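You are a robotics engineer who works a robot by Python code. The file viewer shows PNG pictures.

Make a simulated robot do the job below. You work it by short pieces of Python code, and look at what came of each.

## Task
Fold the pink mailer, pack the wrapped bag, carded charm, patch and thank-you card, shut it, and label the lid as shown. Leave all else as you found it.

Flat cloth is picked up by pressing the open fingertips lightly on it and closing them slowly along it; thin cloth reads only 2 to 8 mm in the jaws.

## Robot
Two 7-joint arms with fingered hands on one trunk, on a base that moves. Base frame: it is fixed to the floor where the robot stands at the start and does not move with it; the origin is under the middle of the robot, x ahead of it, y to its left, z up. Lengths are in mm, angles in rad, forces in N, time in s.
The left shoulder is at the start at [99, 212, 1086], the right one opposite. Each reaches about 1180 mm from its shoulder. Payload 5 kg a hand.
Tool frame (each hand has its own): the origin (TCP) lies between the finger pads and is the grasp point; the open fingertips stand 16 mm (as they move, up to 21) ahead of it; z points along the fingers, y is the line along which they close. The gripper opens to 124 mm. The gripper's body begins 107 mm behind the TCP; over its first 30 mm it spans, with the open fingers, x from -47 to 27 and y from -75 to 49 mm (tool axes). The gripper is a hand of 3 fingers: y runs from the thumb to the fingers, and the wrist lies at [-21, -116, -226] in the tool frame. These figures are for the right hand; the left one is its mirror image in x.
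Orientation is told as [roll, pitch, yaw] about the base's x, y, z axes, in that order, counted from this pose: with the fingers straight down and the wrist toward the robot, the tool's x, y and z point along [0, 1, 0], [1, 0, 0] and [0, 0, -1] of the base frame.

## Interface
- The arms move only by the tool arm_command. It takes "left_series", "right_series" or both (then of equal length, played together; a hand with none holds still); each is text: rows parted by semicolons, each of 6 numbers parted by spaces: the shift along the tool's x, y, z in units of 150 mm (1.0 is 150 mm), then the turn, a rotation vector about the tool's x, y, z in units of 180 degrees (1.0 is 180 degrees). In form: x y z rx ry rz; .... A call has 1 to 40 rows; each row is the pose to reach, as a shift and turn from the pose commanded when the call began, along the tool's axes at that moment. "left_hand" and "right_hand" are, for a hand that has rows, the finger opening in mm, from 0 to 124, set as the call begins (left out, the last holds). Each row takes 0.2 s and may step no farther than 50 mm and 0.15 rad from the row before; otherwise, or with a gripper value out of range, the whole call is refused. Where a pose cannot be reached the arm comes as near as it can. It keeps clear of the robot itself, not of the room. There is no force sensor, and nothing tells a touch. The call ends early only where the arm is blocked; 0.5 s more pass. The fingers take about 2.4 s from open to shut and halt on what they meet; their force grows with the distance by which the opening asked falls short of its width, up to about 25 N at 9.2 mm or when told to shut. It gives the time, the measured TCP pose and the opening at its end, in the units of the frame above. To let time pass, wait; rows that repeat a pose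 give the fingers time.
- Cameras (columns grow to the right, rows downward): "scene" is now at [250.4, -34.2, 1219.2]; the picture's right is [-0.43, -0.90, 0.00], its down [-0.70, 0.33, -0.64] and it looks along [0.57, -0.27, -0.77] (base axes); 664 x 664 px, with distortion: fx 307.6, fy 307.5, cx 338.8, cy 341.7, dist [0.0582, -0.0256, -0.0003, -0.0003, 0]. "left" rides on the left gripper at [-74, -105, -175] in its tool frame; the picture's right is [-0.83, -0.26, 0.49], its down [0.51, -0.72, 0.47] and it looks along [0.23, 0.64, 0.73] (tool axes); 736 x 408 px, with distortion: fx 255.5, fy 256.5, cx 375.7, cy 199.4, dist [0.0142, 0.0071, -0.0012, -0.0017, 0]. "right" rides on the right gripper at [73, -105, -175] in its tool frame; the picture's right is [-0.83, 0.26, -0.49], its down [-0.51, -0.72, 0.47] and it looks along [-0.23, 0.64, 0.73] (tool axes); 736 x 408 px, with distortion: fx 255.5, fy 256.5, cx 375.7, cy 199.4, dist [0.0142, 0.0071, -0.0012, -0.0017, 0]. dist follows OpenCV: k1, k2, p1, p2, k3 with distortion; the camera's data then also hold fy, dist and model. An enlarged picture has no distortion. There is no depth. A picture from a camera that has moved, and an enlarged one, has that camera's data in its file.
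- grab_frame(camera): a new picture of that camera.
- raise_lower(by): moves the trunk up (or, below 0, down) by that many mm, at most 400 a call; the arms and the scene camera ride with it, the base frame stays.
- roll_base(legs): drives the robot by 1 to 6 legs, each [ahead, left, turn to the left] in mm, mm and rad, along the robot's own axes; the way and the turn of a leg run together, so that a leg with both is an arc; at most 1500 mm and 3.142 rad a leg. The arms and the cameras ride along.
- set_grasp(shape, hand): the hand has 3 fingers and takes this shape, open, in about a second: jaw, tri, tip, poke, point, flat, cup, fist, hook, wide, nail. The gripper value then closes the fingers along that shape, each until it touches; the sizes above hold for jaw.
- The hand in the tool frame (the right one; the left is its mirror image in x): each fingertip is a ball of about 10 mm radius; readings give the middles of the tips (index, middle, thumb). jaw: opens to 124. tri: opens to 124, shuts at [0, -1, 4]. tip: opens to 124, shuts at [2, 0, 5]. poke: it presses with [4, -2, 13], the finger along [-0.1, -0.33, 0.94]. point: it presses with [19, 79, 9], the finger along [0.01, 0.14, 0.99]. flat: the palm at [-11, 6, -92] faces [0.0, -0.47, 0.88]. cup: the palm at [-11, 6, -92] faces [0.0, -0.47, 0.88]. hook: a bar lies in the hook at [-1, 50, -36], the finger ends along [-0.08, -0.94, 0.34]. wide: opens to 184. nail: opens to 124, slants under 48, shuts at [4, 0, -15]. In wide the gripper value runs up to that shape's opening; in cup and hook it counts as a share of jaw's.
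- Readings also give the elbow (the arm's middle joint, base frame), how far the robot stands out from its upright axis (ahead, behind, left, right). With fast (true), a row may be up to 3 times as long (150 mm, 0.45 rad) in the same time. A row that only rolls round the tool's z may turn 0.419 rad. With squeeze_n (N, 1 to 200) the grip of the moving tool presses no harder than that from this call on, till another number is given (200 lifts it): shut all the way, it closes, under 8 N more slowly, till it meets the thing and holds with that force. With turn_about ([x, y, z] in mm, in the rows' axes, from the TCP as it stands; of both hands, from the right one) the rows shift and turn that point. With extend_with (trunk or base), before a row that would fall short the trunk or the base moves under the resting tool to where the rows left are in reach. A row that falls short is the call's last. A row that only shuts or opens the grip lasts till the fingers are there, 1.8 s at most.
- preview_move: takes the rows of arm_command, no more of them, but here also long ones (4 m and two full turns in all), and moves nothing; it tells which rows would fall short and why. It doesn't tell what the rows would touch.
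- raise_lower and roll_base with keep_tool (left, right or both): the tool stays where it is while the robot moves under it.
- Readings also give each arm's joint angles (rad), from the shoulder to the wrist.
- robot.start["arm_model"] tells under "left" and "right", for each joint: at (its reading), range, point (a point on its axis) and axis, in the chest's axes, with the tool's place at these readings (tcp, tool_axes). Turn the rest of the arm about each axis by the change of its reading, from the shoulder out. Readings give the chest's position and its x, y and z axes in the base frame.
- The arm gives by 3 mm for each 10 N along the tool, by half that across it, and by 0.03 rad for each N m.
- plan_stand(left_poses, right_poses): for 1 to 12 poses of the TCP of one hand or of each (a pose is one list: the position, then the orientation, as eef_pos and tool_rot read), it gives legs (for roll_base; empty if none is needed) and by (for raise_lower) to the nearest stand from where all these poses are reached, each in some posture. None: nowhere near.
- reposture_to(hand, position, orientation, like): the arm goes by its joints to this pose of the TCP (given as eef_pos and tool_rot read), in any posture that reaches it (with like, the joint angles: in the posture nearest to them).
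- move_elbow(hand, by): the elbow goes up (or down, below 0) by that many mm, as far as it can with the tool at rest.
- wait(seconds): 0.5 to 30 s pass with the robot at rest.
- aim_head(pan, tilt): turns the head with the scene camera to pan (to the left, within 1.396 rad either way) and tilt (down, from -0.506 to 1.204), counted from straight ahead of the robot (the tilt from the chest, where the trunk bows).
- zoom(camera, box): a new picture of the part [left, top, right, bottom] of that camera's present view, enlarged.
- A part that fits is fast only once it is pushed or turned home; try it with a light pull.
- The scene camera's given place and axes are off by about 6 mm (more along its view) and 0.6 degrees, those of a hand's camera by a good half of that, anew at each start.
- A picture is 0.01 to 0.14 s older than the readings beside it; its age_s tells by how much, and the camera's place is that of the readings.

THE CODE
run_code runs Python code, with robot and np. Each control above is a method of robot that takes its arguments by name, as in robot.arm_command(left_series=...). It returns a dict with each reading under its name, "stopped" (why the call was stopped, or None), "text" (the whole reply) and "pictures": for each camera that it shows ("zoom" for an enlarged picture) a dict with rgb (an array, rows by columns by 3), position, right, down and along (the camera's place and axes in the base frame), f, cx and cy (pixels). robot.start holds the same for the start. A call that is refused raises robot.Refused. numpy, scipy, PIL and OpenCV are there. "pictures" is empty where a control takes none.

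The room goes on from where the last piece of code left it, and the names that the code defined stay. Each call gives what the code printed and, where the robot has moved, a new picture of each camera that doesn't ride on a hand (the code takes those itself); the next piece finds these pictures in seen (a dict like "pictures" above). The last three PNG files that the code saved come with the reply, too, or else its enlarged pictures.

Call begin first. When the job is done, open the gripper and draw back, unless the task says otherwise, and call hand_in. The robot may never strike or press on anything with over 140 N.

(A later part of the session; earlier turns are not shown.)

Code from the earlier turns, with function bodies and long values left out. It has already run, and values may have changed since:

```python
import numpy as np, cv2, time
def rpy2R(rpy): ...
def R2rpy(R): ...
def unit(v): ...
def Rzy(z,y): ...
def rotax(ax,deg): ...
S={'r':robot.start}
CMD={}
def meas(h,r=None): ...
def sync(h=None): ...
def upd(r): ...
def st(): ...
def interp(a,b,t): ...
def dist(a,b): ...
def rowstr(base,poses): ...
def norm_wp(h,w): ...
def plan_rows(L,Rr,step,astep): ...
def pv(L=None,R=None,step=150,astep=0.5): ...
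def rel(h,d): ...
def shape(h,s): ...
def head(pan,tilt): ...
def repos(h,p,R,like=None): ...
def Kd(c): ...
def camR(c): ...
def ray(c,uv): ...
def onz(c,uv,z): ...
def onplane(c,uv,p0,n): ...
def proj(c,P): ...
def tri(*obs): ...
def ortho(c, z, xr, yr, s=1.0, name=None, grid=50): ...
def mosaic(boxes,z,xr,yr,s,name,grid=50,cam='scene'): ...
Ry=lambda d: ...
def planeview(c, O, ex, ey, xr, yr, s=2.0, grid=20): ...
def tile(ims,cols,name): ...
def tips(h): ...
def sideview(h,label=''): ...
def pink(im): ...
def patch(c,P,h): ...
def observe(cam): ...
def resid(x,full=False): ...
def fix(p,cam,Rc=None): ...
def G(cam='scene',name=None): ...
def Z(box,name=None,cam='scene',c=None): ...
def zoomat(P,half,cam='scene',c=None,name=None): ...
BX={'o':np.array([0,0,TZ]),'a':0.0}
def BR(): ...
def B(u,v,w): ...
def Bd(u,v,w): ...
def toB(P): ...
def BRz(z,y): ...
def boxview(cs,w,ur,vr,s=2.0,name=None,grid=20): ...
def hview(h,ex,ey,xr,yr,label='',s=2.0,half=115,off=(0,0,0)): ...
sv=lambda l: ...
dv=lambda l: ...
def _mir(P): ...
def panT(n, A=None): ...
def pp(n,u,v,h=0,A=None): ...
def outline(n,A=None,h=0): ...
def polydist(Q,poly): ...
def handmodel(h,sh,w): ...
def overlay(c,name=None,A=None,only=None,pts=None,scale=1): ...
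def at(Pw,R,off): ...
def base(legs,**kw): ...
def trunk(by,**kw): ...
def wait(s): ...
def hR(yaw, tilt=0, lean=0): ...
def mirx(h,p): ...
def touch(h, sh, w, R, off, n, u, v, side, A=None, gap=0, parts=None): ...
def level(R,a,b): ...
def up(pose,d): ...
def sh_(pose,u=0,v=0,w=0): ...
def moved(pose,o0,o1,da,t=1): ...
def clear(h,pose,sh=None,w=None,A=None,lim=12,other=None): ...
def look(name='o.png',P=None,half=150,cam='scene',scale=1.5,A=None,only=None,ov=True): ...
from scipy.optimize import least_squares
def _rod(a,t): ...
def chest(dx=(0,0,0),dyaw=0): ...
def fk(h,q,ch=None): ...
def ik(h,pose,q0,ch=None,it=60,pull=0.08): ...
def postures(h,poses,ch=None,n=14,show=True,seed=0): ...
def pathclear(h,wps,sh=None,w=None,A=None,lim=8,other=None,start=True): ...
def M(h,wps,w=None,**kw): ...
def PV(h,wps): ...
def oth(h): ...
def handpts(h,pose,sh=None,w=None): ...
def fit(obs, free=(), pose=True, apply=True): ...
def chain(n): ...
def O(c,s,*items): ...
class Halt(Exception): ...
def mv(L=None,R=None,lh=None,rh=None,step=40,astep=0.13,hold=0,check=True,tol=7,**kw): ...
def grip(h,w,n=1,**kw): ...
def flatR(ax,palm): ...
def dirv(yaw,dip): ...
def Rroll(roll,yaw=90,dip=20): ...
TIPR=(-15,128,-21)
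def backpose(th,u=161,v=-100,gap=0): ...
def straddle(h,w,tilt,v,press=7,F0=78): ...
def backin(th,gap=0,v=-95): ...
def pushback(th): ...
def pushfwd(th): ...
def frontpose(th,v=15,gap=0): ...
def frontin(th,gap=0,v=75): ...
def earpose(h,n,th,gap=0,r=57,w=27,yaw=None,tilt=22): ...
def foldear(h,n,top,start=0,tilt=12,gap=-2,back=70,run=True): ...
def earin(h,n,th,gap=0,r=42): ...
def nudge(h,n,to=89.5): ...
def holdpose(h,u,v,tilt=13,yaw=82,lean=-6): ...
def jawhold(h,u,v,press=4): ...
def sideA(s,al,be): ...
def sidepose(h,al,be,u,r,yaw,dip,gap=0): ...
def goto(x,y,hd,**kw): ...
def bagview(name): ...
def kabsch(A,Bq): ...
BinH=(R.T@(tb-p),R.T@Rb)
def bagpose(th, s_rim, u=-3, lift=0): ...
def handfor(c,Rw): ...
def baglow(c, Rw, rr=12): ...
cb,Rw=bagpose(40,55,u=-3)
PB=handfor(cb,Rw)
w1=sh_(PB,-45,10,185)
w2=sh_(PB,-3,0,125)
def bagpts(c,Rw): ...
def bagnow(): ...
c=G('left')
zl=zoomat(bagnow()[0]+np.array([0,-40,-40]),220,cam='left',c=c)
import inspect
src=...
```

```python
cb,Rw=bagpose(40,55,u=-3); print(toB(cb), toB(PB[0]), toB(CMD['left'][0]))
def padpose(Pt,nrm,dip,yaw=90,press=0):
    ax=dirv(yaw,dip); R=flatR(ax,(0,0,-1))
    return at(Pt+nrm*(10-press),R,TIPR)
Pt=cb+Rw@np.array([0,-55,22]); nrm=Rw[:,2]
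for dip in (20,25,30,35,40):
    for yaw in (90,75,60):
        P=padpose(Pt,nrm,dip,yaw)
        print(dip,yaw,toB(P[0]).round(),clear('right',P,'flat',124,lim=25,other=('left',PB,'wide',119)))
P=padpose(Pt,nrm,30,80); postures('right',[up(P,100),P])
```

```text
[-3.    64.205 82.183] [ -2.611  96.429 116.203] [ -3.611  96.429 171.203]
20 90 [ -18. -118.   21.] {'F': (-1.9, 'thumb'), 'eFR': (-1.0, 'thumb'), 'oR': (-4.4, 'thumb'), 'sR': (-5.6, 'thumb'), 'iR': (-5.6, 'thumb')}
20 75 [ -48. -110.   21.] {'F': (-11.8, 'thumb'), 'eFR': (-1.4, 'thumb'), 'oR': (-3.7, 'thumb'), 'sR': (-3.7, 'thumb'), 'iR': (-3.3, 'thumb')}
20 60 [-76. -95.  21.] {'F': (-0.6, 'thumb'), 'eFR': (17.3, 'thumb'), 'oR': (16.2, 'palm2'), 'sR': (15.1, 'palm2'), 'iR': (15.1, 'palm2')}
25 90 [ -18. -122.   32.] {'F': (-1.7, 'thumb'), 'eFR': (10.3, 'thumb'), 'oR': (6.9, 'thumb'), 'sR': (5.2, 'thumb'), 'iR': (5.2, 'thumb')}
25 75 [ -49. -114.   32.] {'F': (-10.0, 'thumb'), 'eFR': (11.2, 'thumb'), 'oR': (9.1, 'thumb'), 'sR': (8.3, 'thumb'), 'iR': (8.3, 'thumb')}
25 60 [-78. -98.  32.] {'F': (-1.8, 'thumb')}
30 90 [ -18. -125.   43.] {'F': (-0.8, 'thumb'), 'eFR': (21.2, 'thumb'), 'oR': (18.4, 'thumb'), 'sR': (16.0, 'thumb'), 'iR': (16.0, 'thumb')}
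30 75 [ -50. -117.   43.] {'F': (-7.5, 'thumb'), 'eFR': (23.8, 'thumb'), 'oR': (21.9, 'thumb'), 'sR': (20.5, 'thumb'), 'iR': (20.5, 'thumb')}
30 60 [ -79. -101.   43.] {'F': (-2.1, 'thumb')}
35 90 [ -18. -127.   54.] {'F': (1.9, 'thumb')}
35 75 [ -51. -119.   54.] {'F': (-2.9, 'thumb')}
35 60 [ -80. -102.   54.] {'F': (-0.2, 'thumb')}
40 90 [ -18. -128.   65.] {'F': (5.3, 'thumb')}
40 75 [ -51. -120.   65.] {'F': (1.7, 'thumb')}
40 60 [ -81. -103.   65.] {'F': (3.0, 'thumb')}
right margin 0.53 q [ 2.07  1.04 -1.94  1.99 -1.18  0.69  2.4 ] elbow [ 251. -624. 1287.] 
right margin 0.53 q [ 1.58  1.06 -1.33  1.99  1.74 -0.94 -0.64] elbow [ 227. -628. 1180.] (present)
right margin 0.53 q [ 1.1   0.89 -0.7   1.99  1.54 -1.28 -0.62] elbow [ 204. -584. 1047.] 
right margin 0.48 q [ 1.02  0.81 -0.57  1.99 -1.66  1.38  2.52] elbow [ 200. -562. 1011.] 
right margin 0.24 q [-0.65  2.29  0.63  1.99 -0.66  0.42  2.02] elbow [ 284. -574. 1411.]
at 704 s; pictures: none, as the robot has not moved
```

```python
print(clear('left',PB,lim=15))
M('left',[sh_(PB,-1,0,30),sh_(PB,-1,0,10)],step=12); st()
cR=G('right'); 
z=look('o.png',B(0,20,60),90)
print(toB(bagpts(*bagnow())).round())
```

```text
{'F': (4.8, 'thumb'), 'B': (6.3, 'index'), 'lid': (-0.9, 'middle'), 'eBL': (11.0, 'middle'), 'wL': (2.7, 'middle'), 'oL': (10.2, 'middle'), 'sL': (6.8, 'middle'), 'iL': (6.8, 'middle')}
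left p [562.4  47.5 926.3] z [-0.02  0.35 -0.94] y [ 1.    0.02 -0.01] w 118.9 wide err [0.2 2.5 1.6] 0.2 elb [ 416.  411. 1283.] q [ 2.02  0.53 -1.92  2.08  0.81 -1.63  1.55]
right p [ 400.4 -491.6 1209.8] z [-0.01  0.   -1.  ] y [ 0.75  0.66 -0.  ] w 46.0 jaw err [0.4 0.8 2.9] 0.1 elb [ -77. -704. 1299.] q [ 1.89  1.76 -1.12  2.1   2.   -1.26 -0.36]
clock 705.1 base [-77.4, -10.8, -0.008] trunk [-469.0, 95.0]
[[ 40.  87. 139.]
 [-47.  86. 139.]
 [-46.  18.  80.]
 [  5.  -0.  69.]
 [ 61. -13.  27.]
 [-69. -13.  27.]
 [ 61. 147. 160.]
 [-69. 146. 161.]]
at 705 s; pictures: scene, o.png
```

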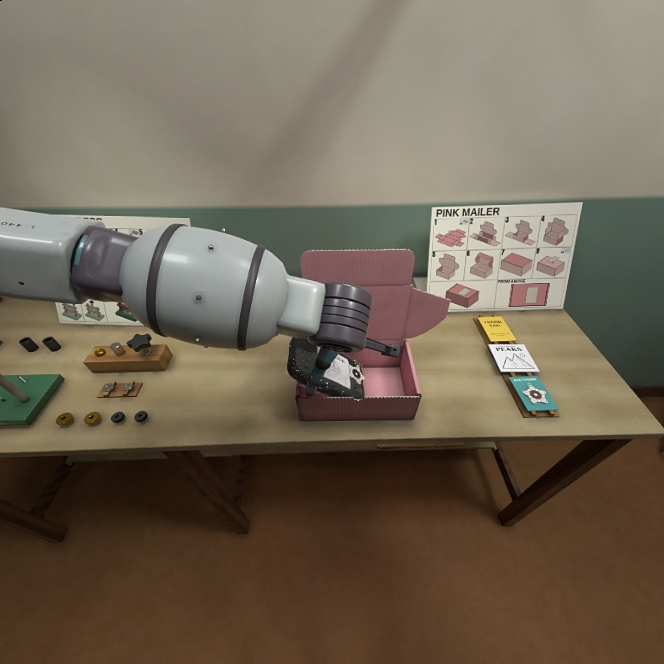

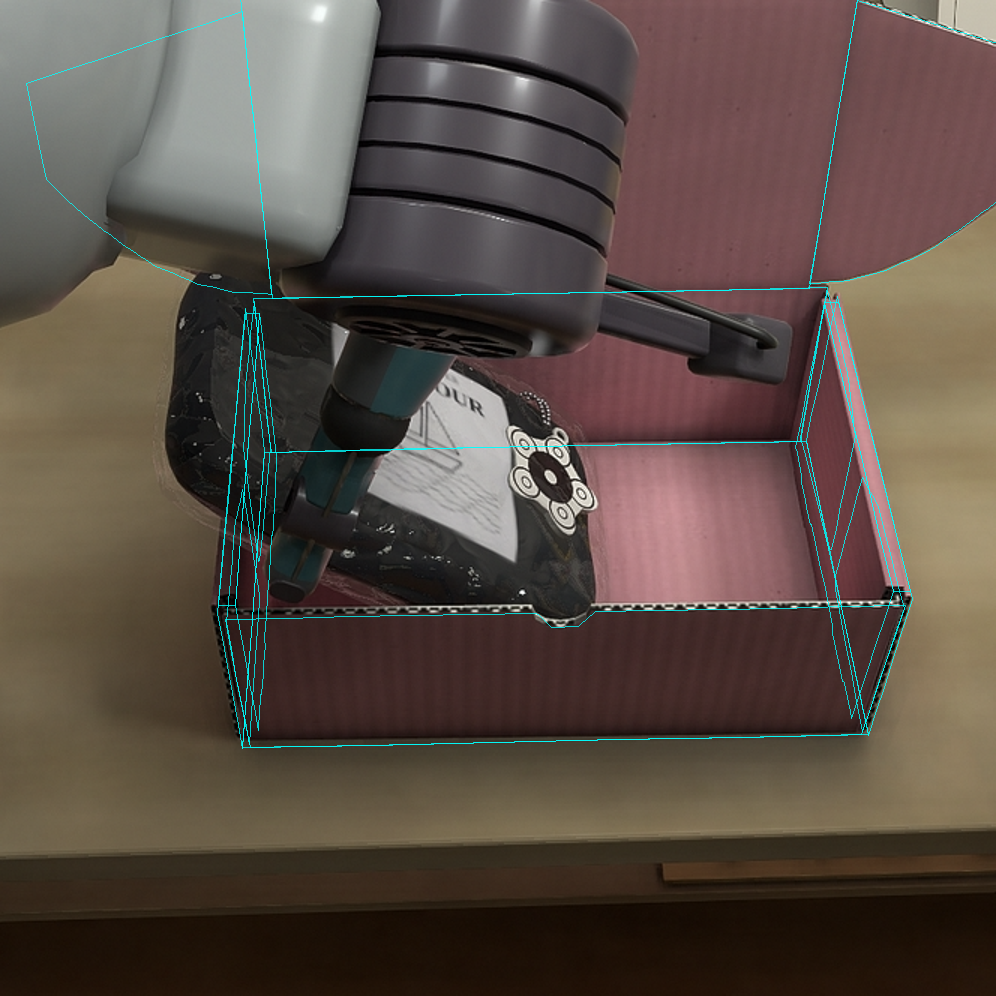

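```python
shape('right','flat')
cb,Rw=bagpose(40,55,u=-3)
Pt=cb+Rw@np.array([12,-55,22]); nrm=Rw[:,2]
PR=padpose(Pt,nrm,33,93)
pre=sh_(PR,0,-45,55)
wps=[sh_(PR,-30,-170,190),pre]
print(clear('right',PR,'flat',124,lim=25,other=('left',PB,'wide',119)))
print(pathclear('right',wps,'flat',124,lim=20,other=oth('left')), PV('right',wps+[PR]))
```

```text
{'F': (11.6, 'thumb'), 'oR': (22.9, 'thumb'), 'sR': (20.0, 'thumb'), 'iR': (20.0, 'thumb')}
{} every row is in reach
at 706 s; pictures: scene
```

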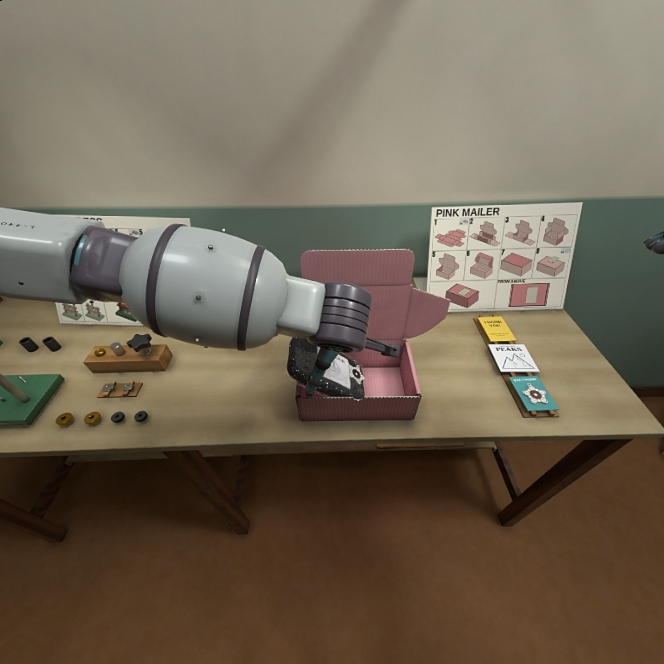

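```python
P_,r_,N_=handpts('right',PR,'flat',124)
for k in ('wrist','cam','palm'):
    i=[j for j,n in enumerate(N_) if n==k]; j=i[np.argmin(P_[i,2]-r_[i])]; print(k,P_[j].round(),r_[j])
M('right',wps); st()
c=G('right','r.png')
z=look('o.png',B(0,20,60),90)
```

```text
wrist [ 583. -251. 1009.] 34.0
cam [ 503. -289. 1022.] 26.0
palm [ 559. -146.  948.] 15.0
left p [561.9  47.4 926.4] z [-0.02  0.35 -0.94] y [ 1.    0.02 -0.01] w 118.9 wide err [-0.3  2.4  1.7] 0.1 elb [ 416.  411. 1283.] q [ 2.02  0.53 -1.92  2.08  0.81 -1.62  1.55]
right p [ 569.5 -224.6  902.6] z [-0.    0.01 -1.  ] y [-0.07  1.    0.01] w 119.1 flat err [ 0.3 -1.4 -0.1] 0.2 elb [ 250. -608. 1176.] q [ 1.6   1.   -1.38  1.75  1.91 -1.1  -1.06]
clock 709.8 base [-77.4, -10.8, -0.008] trunk [-469.0, 95.0]
at 710 s; pictures: scene, r.png, o.png
```

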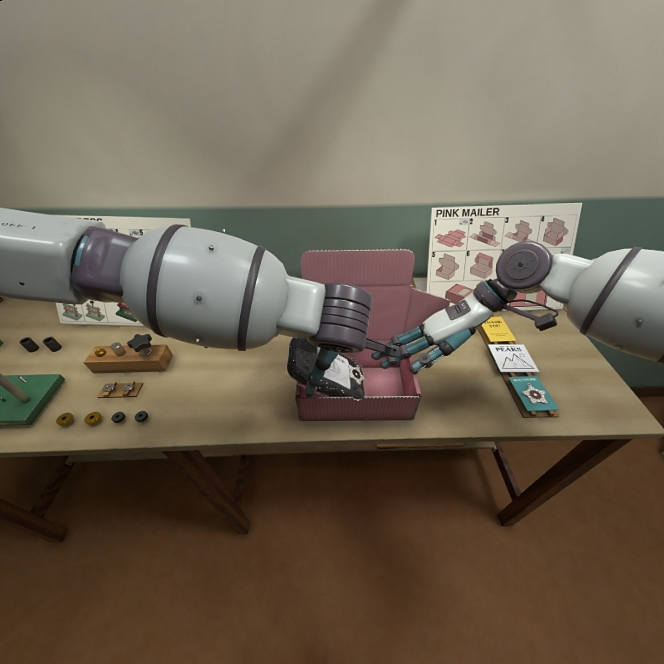

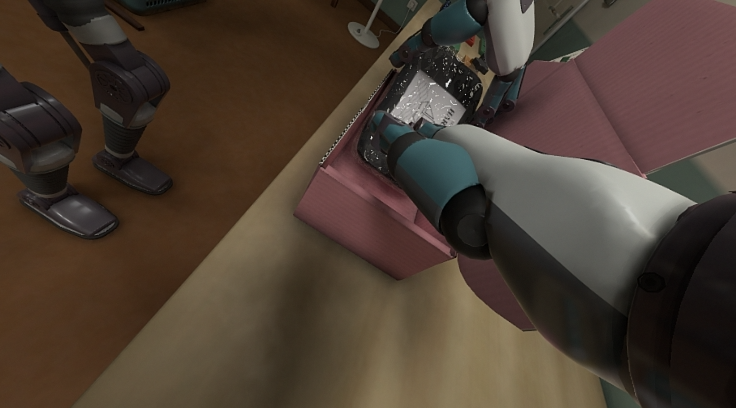

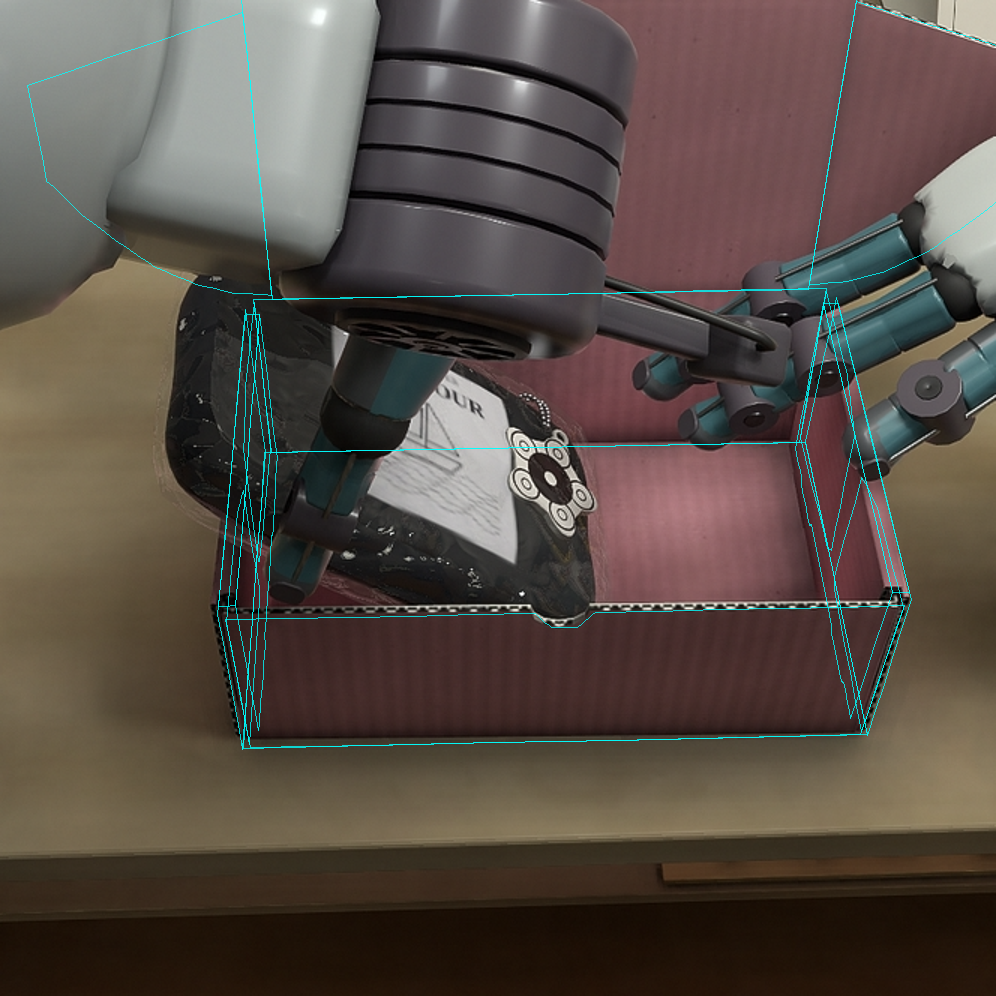

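```python
M('left',[sh_(PB,-1,-1,4),sh_(PB,-1,-1,-1)],step=6); st()
M('right',[(PR[0]+nrm*20,PR[1]),(PR[0]+nrm*6,PR[1])],step=15); st()
print(S['r']['right_fingertips'], S['r']['left_fingertips'])
z=look('o.png',B(0,20,60),90)
c=G('right'); zoomat(B(0,40,80),110,cam='right',c=c,name='r.png')
```

```text
left p [562.5  45.5 914.4] z [-0.02  0.35 -0.94] y [ 1.    0.02 -0.01] w 118.9 wide err [0.3 1.5 0.7] 0.2 elb [ 418.  404. 1274.] q [ 2.    0.52 -1.92  2.08  0.79 -1.62  1.56]
right p [ 569.5 -224.6  902.7] z [-0.    0.01 -1.  ] y [-0.07  1.    0.01] w 119.1 flat err [ 0.3 -1.4  0. ] 0.2 elb [ 250. -608. 1176.] q [ 1.6   1.   -1.38  1.75  1.91 -1.1  -1.06]
clock 710.8 base [-77.4, -10.8, -0.008] trunk [-469.0, 95.0]
left p [562.9  45.5 914.3] z [-0.02  0.35 -0.94] y [ 1.    0.02 -0.01] w 119.0 wide err [0.7 1.5 0.6] 0.2 elb [ 418.  406. 1273.] q [ 2.    0.53 -1.92  2.08  0.79 -1.62  1.56]
right p [ 570.4 -183.3  853.8] z [-0.    0.01 -1.  ] y [-0.07  1.    0.01] w 119.1 flat err [ 1.6 -1.2  1.5] 0.2 elb [ 271. -588. 1153.] q [ 1.57  0.92 -1.43  1.73  1.85 -1.02 -1.03]
clock 712.3 base [-77.4, -10.8, -0.008] trunk [-469.0, 95.0]
[[16.1, 119.0, -30.4], [-14.3, 130.5, -23.9], [51.1, 69.5, -57.3]] [[-8.9, 74.2, 3.5], [16.3, 72.9, 3.8], [0.2, -74.1, 1.6]]
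at 712 s; pictures: scene, o.png, r.png
```

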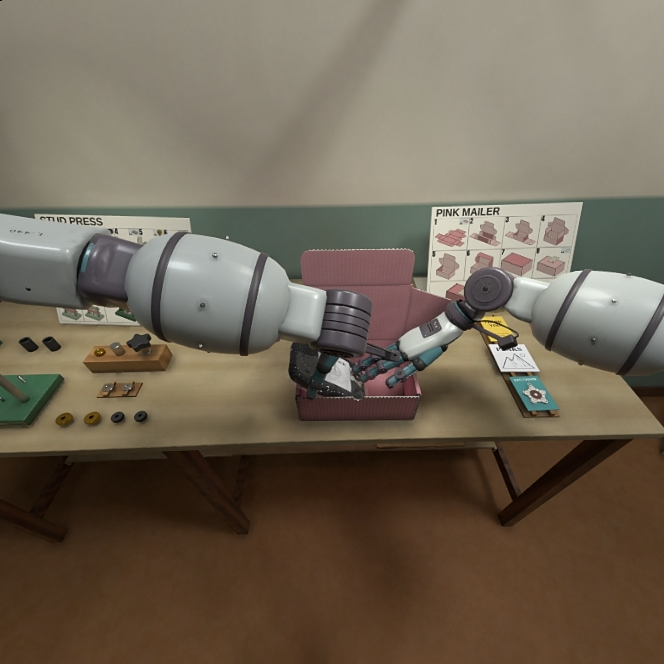

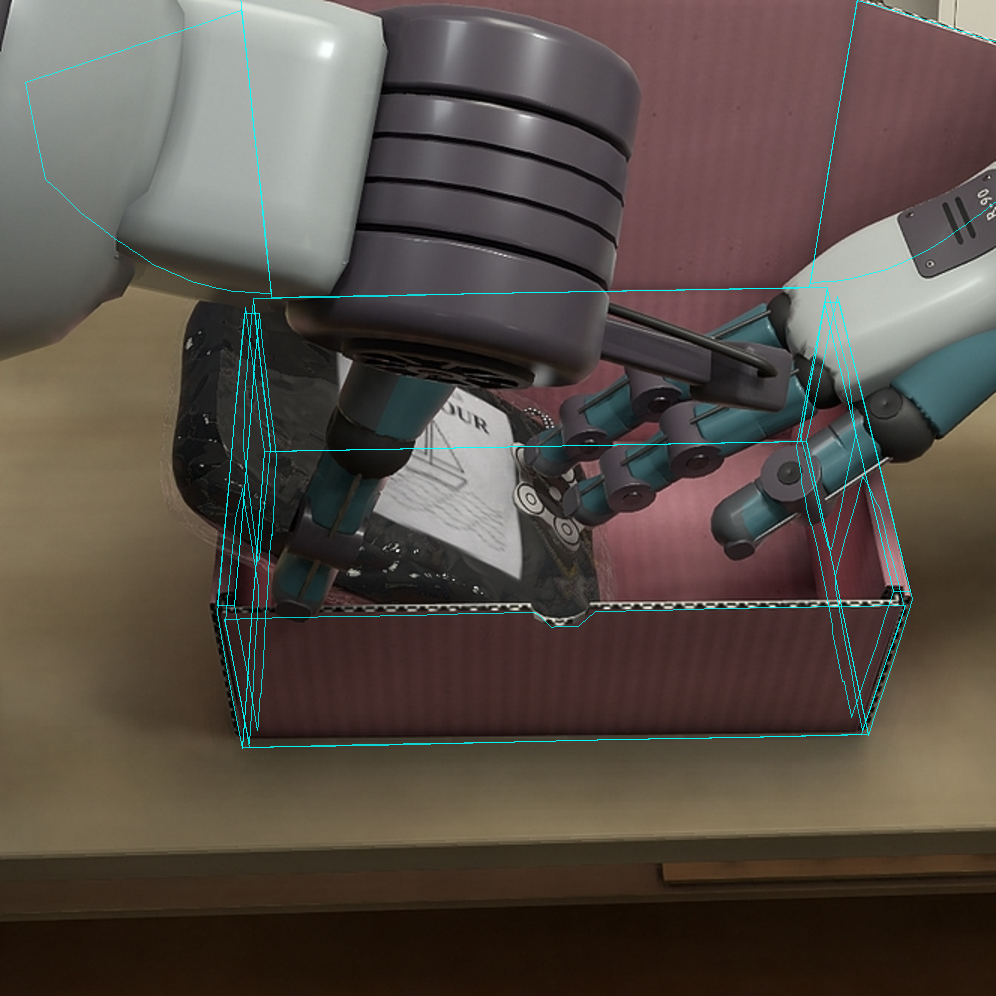

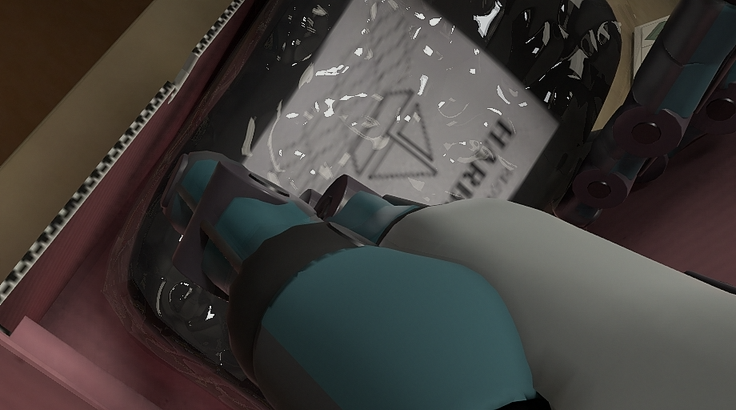

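```python
grip('left',120); st()
M('left',[sh_(CMD['left'],-3,0,0)],128,hold=1); st()
print(S['r']['right_fingertips'], S['r']['left_fingertips'])
z=look('o.png',B(0,20,60),90)
bagview('l.png')
c=G('right'); zoomat(B(0,70,100),130,cam='right',c=c,name='r.png')
```

```text
left p [562.8  44.6 915.5] z [-0.02  0.35 -0.94] y [ 1.    0.02 -0.01] w 117.5 wide err [0.6 0.6 1.8] 0.3 elb [ 418.  406. 1273.] q [ 2.    0.53 -1.92  2.08  0.79 -1.62  1.56]
right p [ 570.1 -183.7  853.9] z [-0.    0.01 -1.  ] y [-0.07  1.    0.01] w 119.1 flat err [ 1.3 -1.6  1.6] 0.2 elb [ 271. -588. 1153.] q [ 1.57  0.92 -1.43  1.73  1.85 -1.02 -1.03]
clock 713.7 base [-77.4, -10.9, -0.008] trunk [-469.0, 95.0]
left p [558.6  45.8 914.8] z [-0.02  0.35 -0.94] y [ 1.    0.02 -0.01] w 129.2 wide err [-0.6  1.8  1.1] 0.3 elb [ 418.  408. 1274.] q [ 2.    0.53 -1.92  2.08  0.79 -1.63  1.56]
right p [ 570.2 -183.3  854. ] z [-0.    0.01 -1.  ] y [-0.07  1.    0.01] w 119.1 flat err [ 1.4 -1.2  1.7] 0.2 elb [ 271. -588. 1153.] q [ 1.57  0.92 -1.43  1.73  1.85 -1.02 -1.03]
clock 714.6 base [-77.4, -10.8, -0.008] trunk [-469.0, 95.0]
[[16.1, 119.0, -30.4], [-14.3, 130.5, -23.9], [51.1, 69.5, -57.3]] [[-9.0, 77.2, 1.7], [16.7, 74.9, 3.5], [0.0, -76.4, 0.8]]
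at 715 s; pictures: scene, o.png, l.png, r.png
```

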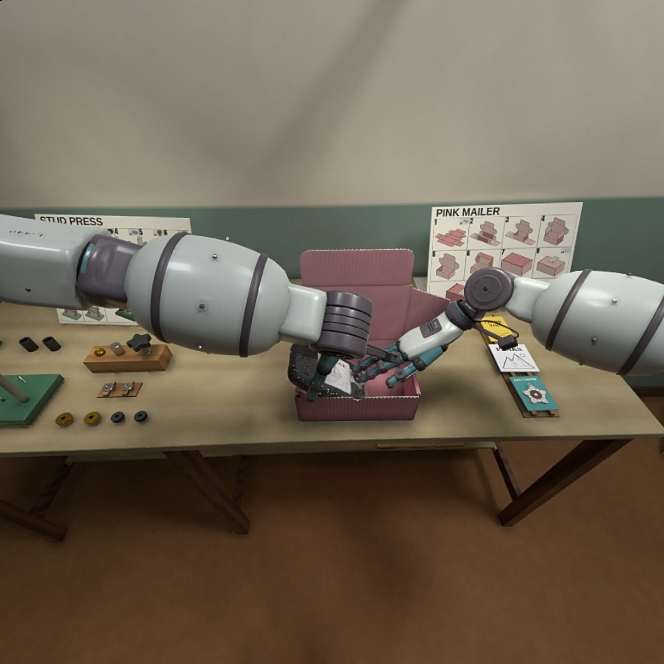

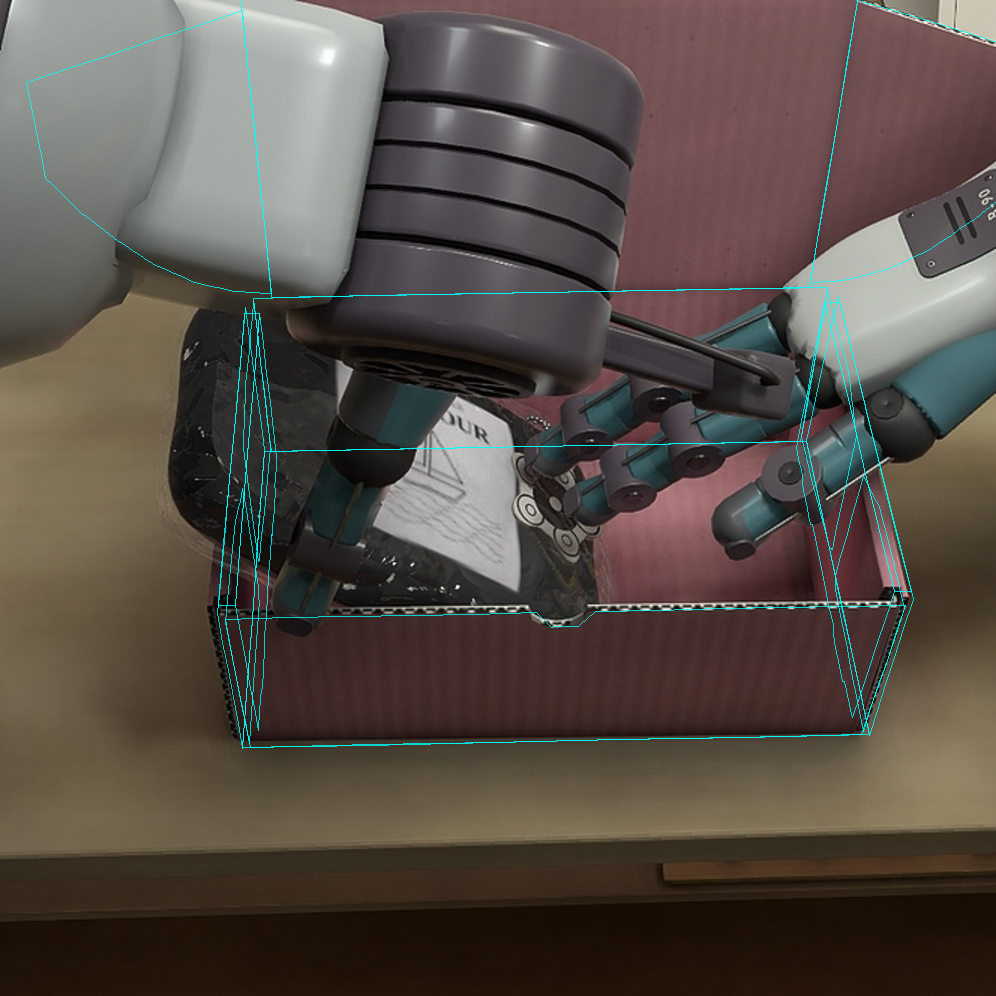

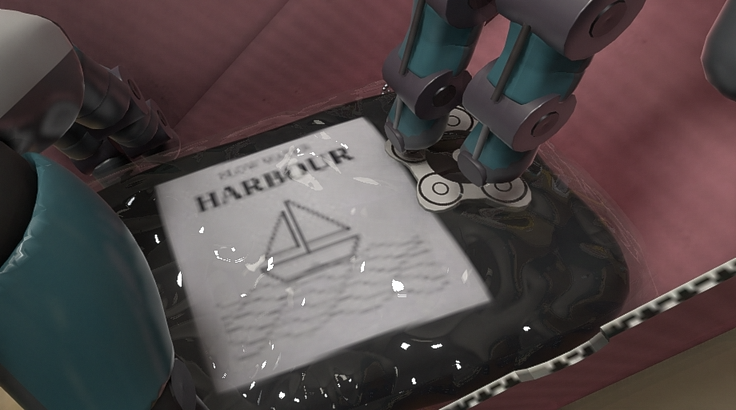

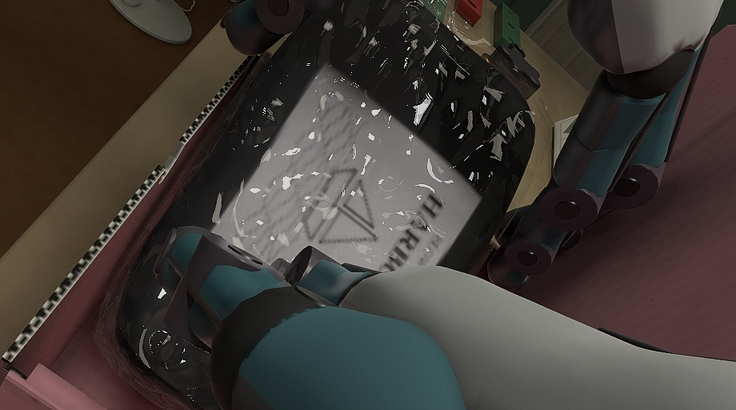

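```python
L0=CMD['left']
M('left',[sh_(L0,-1,-3,15),sh_(L0,-3,-8,40),sh_(L0,-12,-8,75)],step=12)
M('left',[sh_(L0,-60,60,140),sh_(L0,-70,160,170)]); st()
z=look('o.png',B(0,20,60),90)
bagview('l.png')
```

```text
left p [ 486.4  207.  1082.3] z [-0.02  0.35 -0.94] y [ 1.    0.02 -0.01] w 127.7 wide err [-1.1  3.7 -1.4] 0.3 elb [ 272.  574. 1352.] q [ 2.28  0.99 -1.82  2.42  1.   -1.68  1.32]
right p [ 570.2 -183.4  853.5] z [-0.    0.01 -1.  ] y [-0.07  1.    0.01] w 119.1 flat err [ 1.4 -1.3  1.2] 0.2 elb [ 274. -590. 1153.] q [ 1.58  0.92 -1.44  1.73  1.86 -1.02 -1.03]
clock 719.2 base [-77.4, -10.8, -0.008] trunk [-469.0, 95.0]
at 719 s; pictures: scene, o.png, l.png
```

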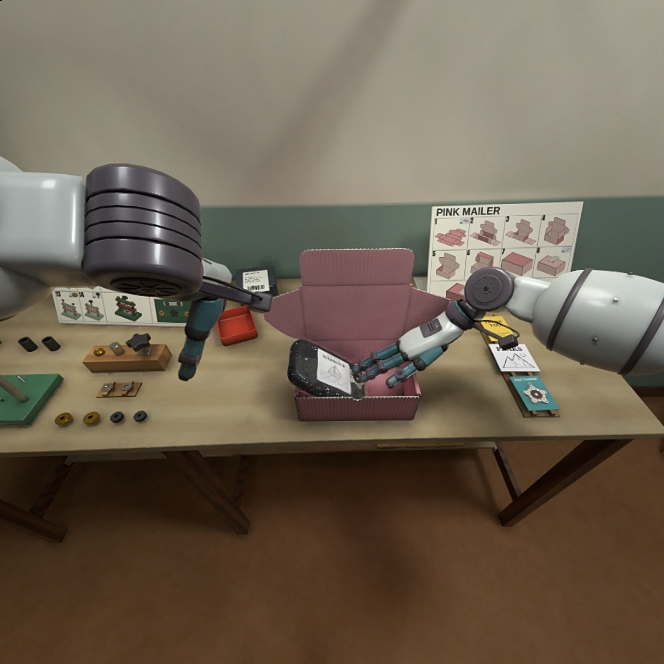

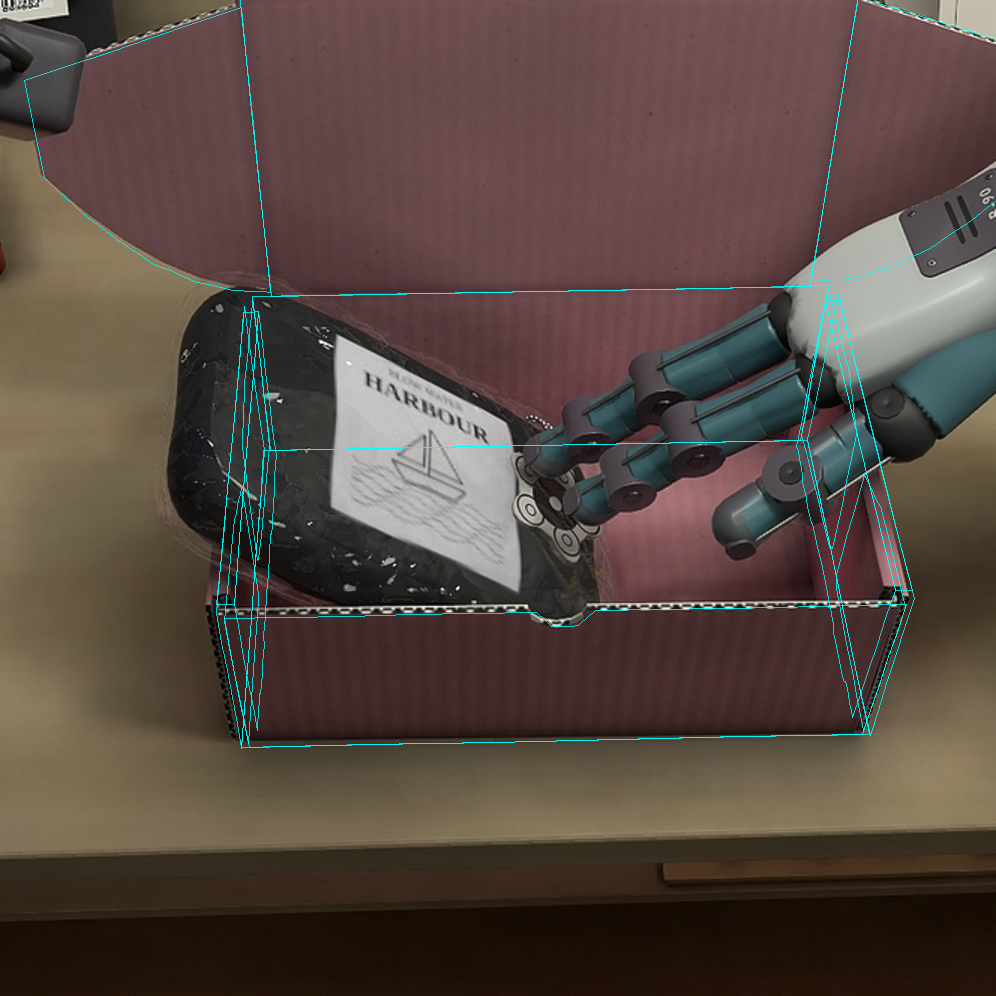

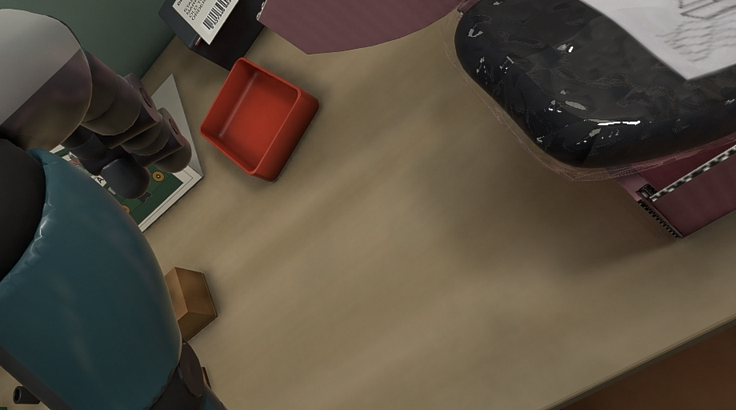

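```python
def lad(th):
    s=97.5/np.sin(np.radians(th))-96.7
    return bagpose(th,s,u=-6)
def padat(cR_,dip,press,s=-55):
    c,Rw=cR_; return padpose(c+Rw@np.array([15,s,22]),Rw[:,2],dip,93,press)
path=[padat(lad(th),dip,-2) for th,dip in ((40,33),(38,34),(36,35),(34,36),(32,37),(30,38))]
for P in path: print(toB(P[0]).round(),toB(P[0]+P[1]@TIPR).round(),clear('right',P,lim=12))
M('right',path[:3],step=6); st(); print(S['r']['right_fingertips'])
z=look('o.png',B(0,20,60),90)
```

```text
[   1. -128.   51.] [ 9.  0. 73.] {}
[   1. -135.   53.] [ 9. -6. 73.] {}
[   1. -142.   55.] [  9. -13.  73.] {}
[   1. -150.   57.] [  9. -21.  73.] {}
[   1. -159.   60.] [  9. -30.  73.] {}
[   1. -170.   62.] [  9. -40.  73.] {'sR': (11.3, 'thumb'), 'iR': (11.3, 'thumb')}
left p [ 485.9  207.2 1082.6] z [-0.02  0.35 -0.94] y [ 1.    0.02 -0.01] w 127.7 wide err [-1.6  3.9 -1.1] 0.3 elb [ 272.  574. 1352.] q [ 2.28  0.99 -1.82  2.42  1.   -1.68  1.32]
right p [ 569.9 -194.3  855.7] z [-0.   -0.03 -1.  ] y [-0.07  1.   -0.03] w 119.1 flat err [ 1.  -1.   1.9] 0.3 elb [ 274. -591. 1157.] q [ 1.59  0.93 -1.44  1.74  1.83 -1.04 -1.01]
clock 720.5 base [-77.4, -10.8, -0.008] trunk [-469.0, 95.0]
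[[16.1, 119.0, -30.4], [-14.3, 130.5, -23.9], [51.1, 69.5, -57.3]]
at 721 s; pictures: scene, o.png
```

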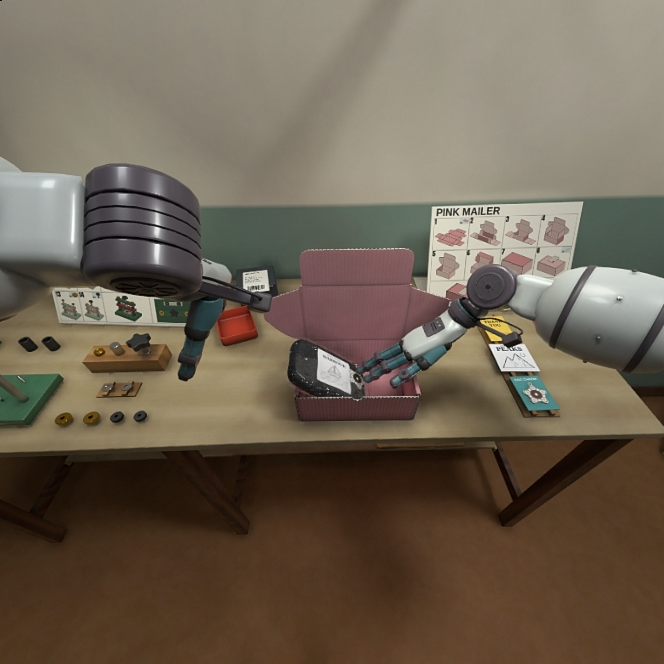

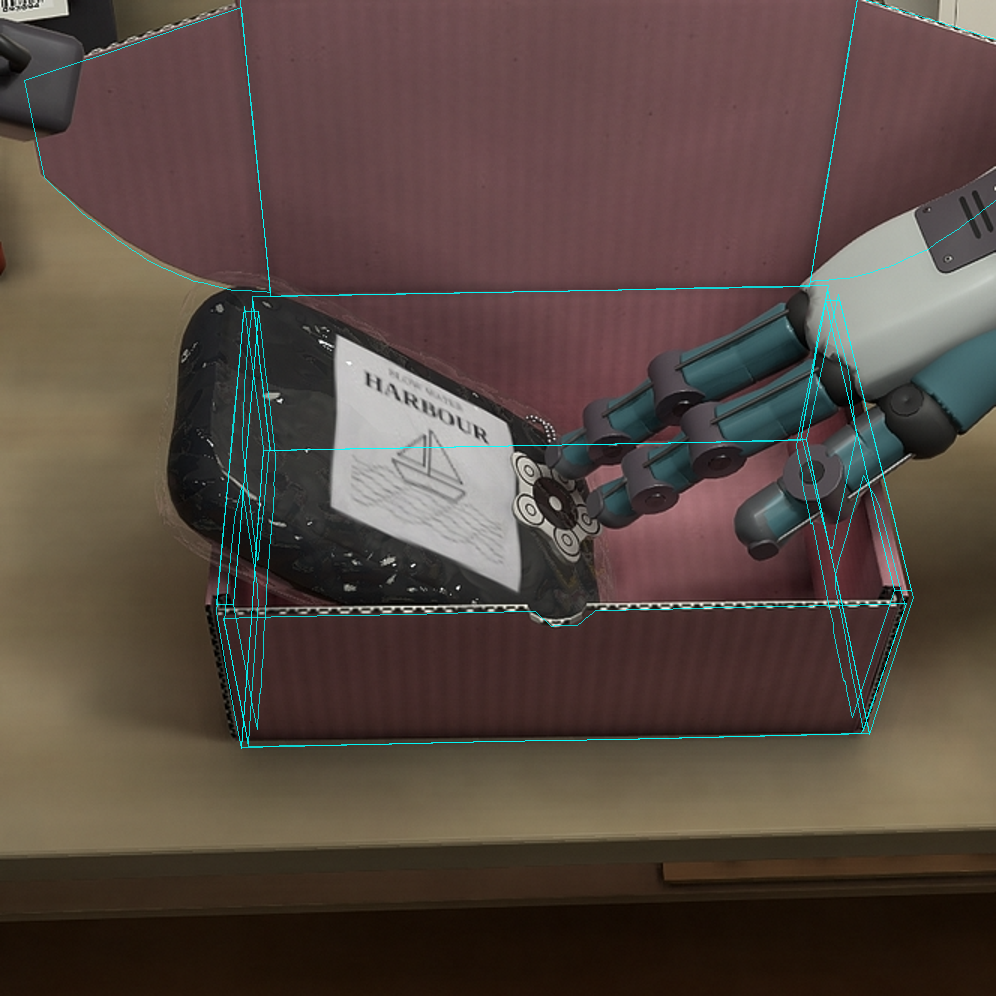

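```python
def bagfit(obs,th0=40,c0=None):
    c0=cb if c0 is None else c0
    def pose(x): return c0+Bd(*x[:3]), BR()@rotax([0,0,1],x[3])@rotax([1,0,0],th0+x[4])
    def f(x):
        c,R=pose(x); e=[]
        for cam,s,k,px,py in obs:
            o,d=ray(cam,((px+0.5)/s-0.5,(py+0.5)/s-0.5)); q=bagpts(c,R)[k]-o; e.append(q-d*(q@d))
        return np.concatenate(e+[[x[2]*0.3],x*0.01])
    r=least_squares(f,np.zeros(5)); print(r.x.round(1),np.abs(r.fun).max().round(1)); return pose(r.x)
cN,RN=bagfit([(z,1.5,0,337,336),(z,1.5,1,330,506),(z,1.5,2,519,591)])
print(toB(cN), toB(cN+RN@np.array([0,104,0])),toB(cN+RN@np.array([0,-104,0])))
overlay(z,'o.png',only=['floor'],pts=np.vstack([bagpts(cN,RN),[cN+RN@np.array([a,104,0]) for a in(-40,0,40)]]),scale=1.5)
blk=at(B(12,-130-15,55),flatR(dirv(90,40),(0,0,-1)),TIPR)
wR=[sh_(CMD['right'],0,-25,50),sh_(blk,0,-15,85),sh_(blk,0,-15,0),blk]
print(pathclear('right',wR,lim=10),PV('right',wR))
TH=np.array([0,-73,3.])
for yaw in (-90,-75):
  for P in ((-6,175,140),(-6,125,118),(-6,104,116),(-6,105,45)):
    Pp=at(B(*P),hR(yaw,15),TH); print(yaw,P,clear('left',Pp,'jaw',124,lim=15),toB(Pp[0]+Pp[1]@np.array([0,72,5])).round())
postures('left',[at(B(*P),hR(-80,15),TH) for P in ((-6,175,140),(-6,125,118),(-6,104,116),(-6,105,45))])
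```

```text
[-5.6  0.2 -0.5 -0.4 -2.1] 0.4
[-8.586 64.443 81.67 ] [ -8.013 146.557 145.489] [ -9.159 -17.672  17.85 ]
{'eBR': (5.2, 'middle', '26/26'), 'oR': (2.8, 'middle', '26/26'), 'iR': (9.1, 'middle', '26/26')} every row is in reach
-90 (-6, 175, 140) {} [ -6.  34. 176.]
-90 (-6, 125, 118) {'oL': (6.6, 'thumb'), 'sL': (6.5, 'thumb'), 'iL': (6.8, 'thumb')} [ -6. -16. 154.]
-90 (-6, 104, 116) {'sL': (11.7, 'thumb'), 'iL': (11.7, 'thumb')} [ -6. -37. 152.]
-90 (-6, 105, 45) {'eFL': (4.9, 'thumb'), 'eBL': (11.3, 'thumb'), 'oL': (7.8, 'thumb'), 'sL': (1.9, 'thumb'), 'iL': (1.5, 'thumb')} [ -6. -36.  81.]
-75 (-6, 175, 140) {} [ 30.  39. 176.]
-75 (-6, 125, 118) {'oL': (6.6, 'thumb'), 'sL': (6.5, 'thumb'), 'iL': (6.8, 'thumb')} [ 30. -11. 154.]
-75 (-6, 104, 116) {'sL': (11.7, 'thumb'), 'iL': (11.7, 'thumb')} [ 30. -32. 152.]
-75 (-6, 105, 45) {'eFL': (4.9, 'thumb'), 'eBL': (11.7, 'thumb'), 'oL': (7.9, 'thumb'), 'sL': (2.1, 'thumb'), 'iL': (1.6, 'thumb')} [ 30. -31.  81.]
left margin 0.60 q [ 1.71  0.96 -1.5   1.91  1.9  -0.69 -0.7 ] elbow [ 282.  567. 1195.] (present)
left margin 0.60 q [ 1.05  0.68 -0.58  1.91  1.49 -1.25 -0.61] elbow [240. 483. 984.] 
left margin 0.50 q [ 1.92  0.95 -1.76  1.91 -1.09  0.57  2.36] elbow [ 294.  565. 1248.] 
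left margin 0.43 q [ 0.99  0.59 -0.46  1.91 -1.72  1.36  2.52] elbow [234. 450. 950.] 
left margin 0.40 q [ 2.23  0.87 -2.16  1.91 -0.69  0.4   2.06] elbow [ 314.  543. 1334.] 
left margin 0.09 q [-0.76  2.35  0.76  1.91 -0.27  0.34  1.71] elbow [ 327.  517. 1385.]
at 721 s; pictures: scene, o.png
```

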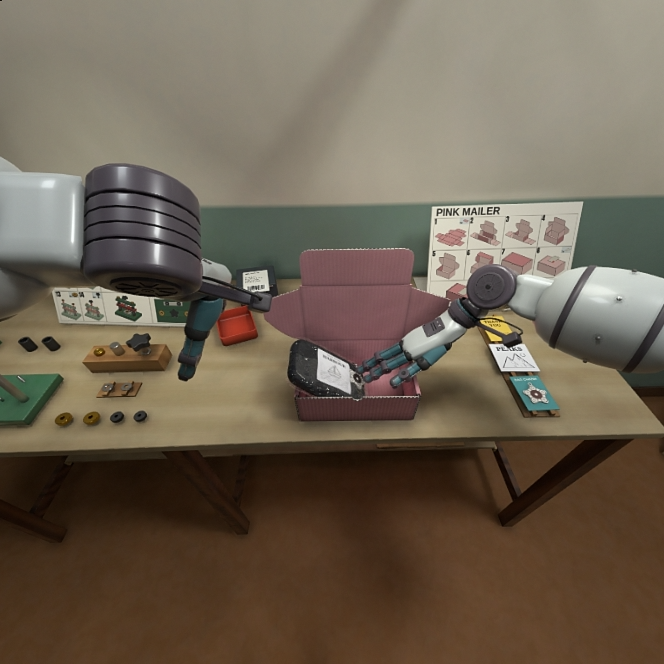

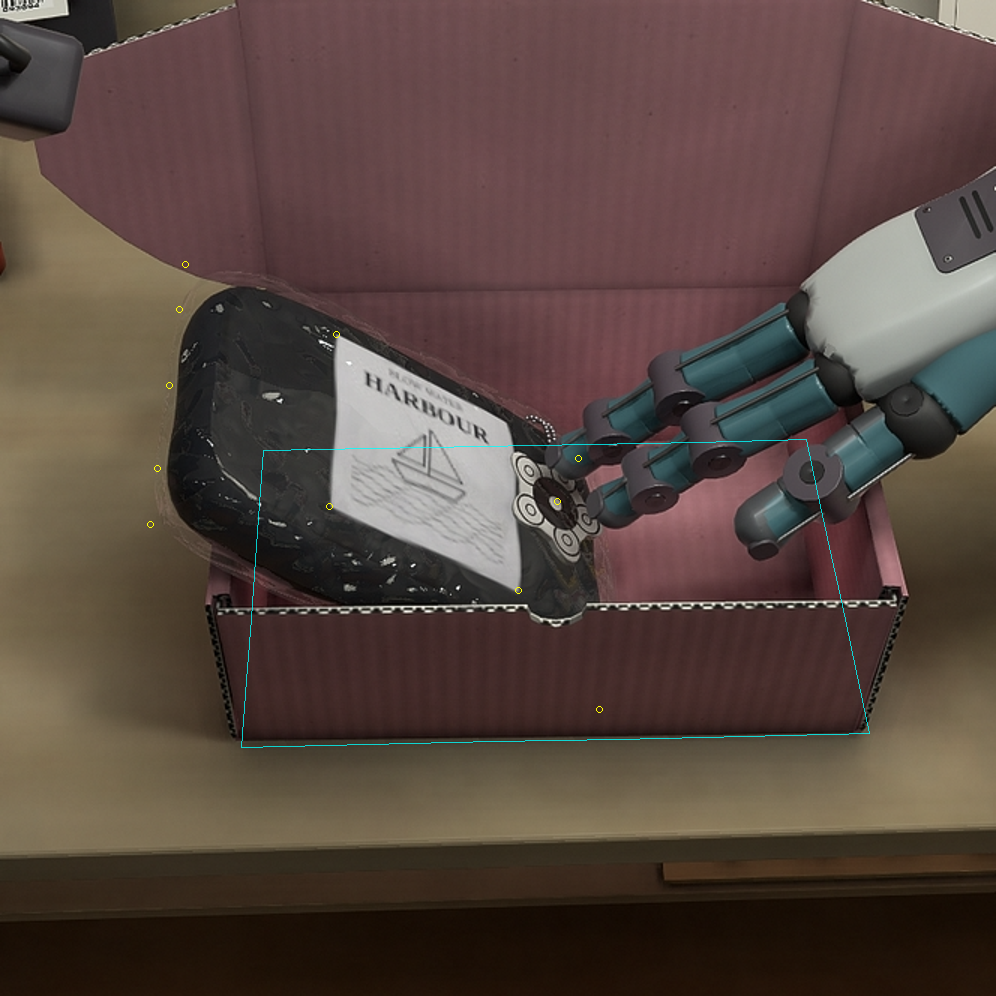

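```python
BX['o']=BX['o']+Bd(0,2,0)
blk=at(B(12,-130-15,55),flatR(dirv(90,40),(0,0,-1)),TIPR)
wR=[sh_(CMD['right'],0,-25,50),sh_(blk,0,-15,85),sh_(blk,0,-15,0),blk]
M('right',wR)
shape('left','jaw')
Rl=hR(-83,15)
tp=lambda v,w,u=-9: at(B(u,v,w),Rl,TH)
wL=[tp(200,260,-25),tp(180,170),tp(175,126)]
print(pathclear('left',wL,'jaw',124,lim=15),PV('left',wL))
M('left',wL,124); st()
z=look('o.png',B(0,20,60),100); c=G('left','l.png')
```

```text
{} every row is in reach
left p [564.   56.1 948.1] z [ 0.03 -0.26 -0.97] y [ 0.13 -0.96  0.26] w 118.8 jaw err [-1.2 -0.3  1.8] 0.1 elb [ 290.  566. 1226.] q [ 1.84  0.96 -1.69  1.9   2.06 -0.62 -0.85]
right p [ 568.1 -324.3  848.5] z [ 0.   -0.12 -0.99] y [-0.01  0.99 -0.12] w 119.1 flat err [ 1.6 -0.4  1.4] 0.2 elb [ 217. -630. 1180.] q [ 1.59  1.08 -1.45  1.7   1.84 -1.1  -1.13]
clock 728.6 base [-77.4, -10.8, -0.008] trunk [-469.0, 95.0]
at 729 s; pictures: scene, o.png, l.png
```

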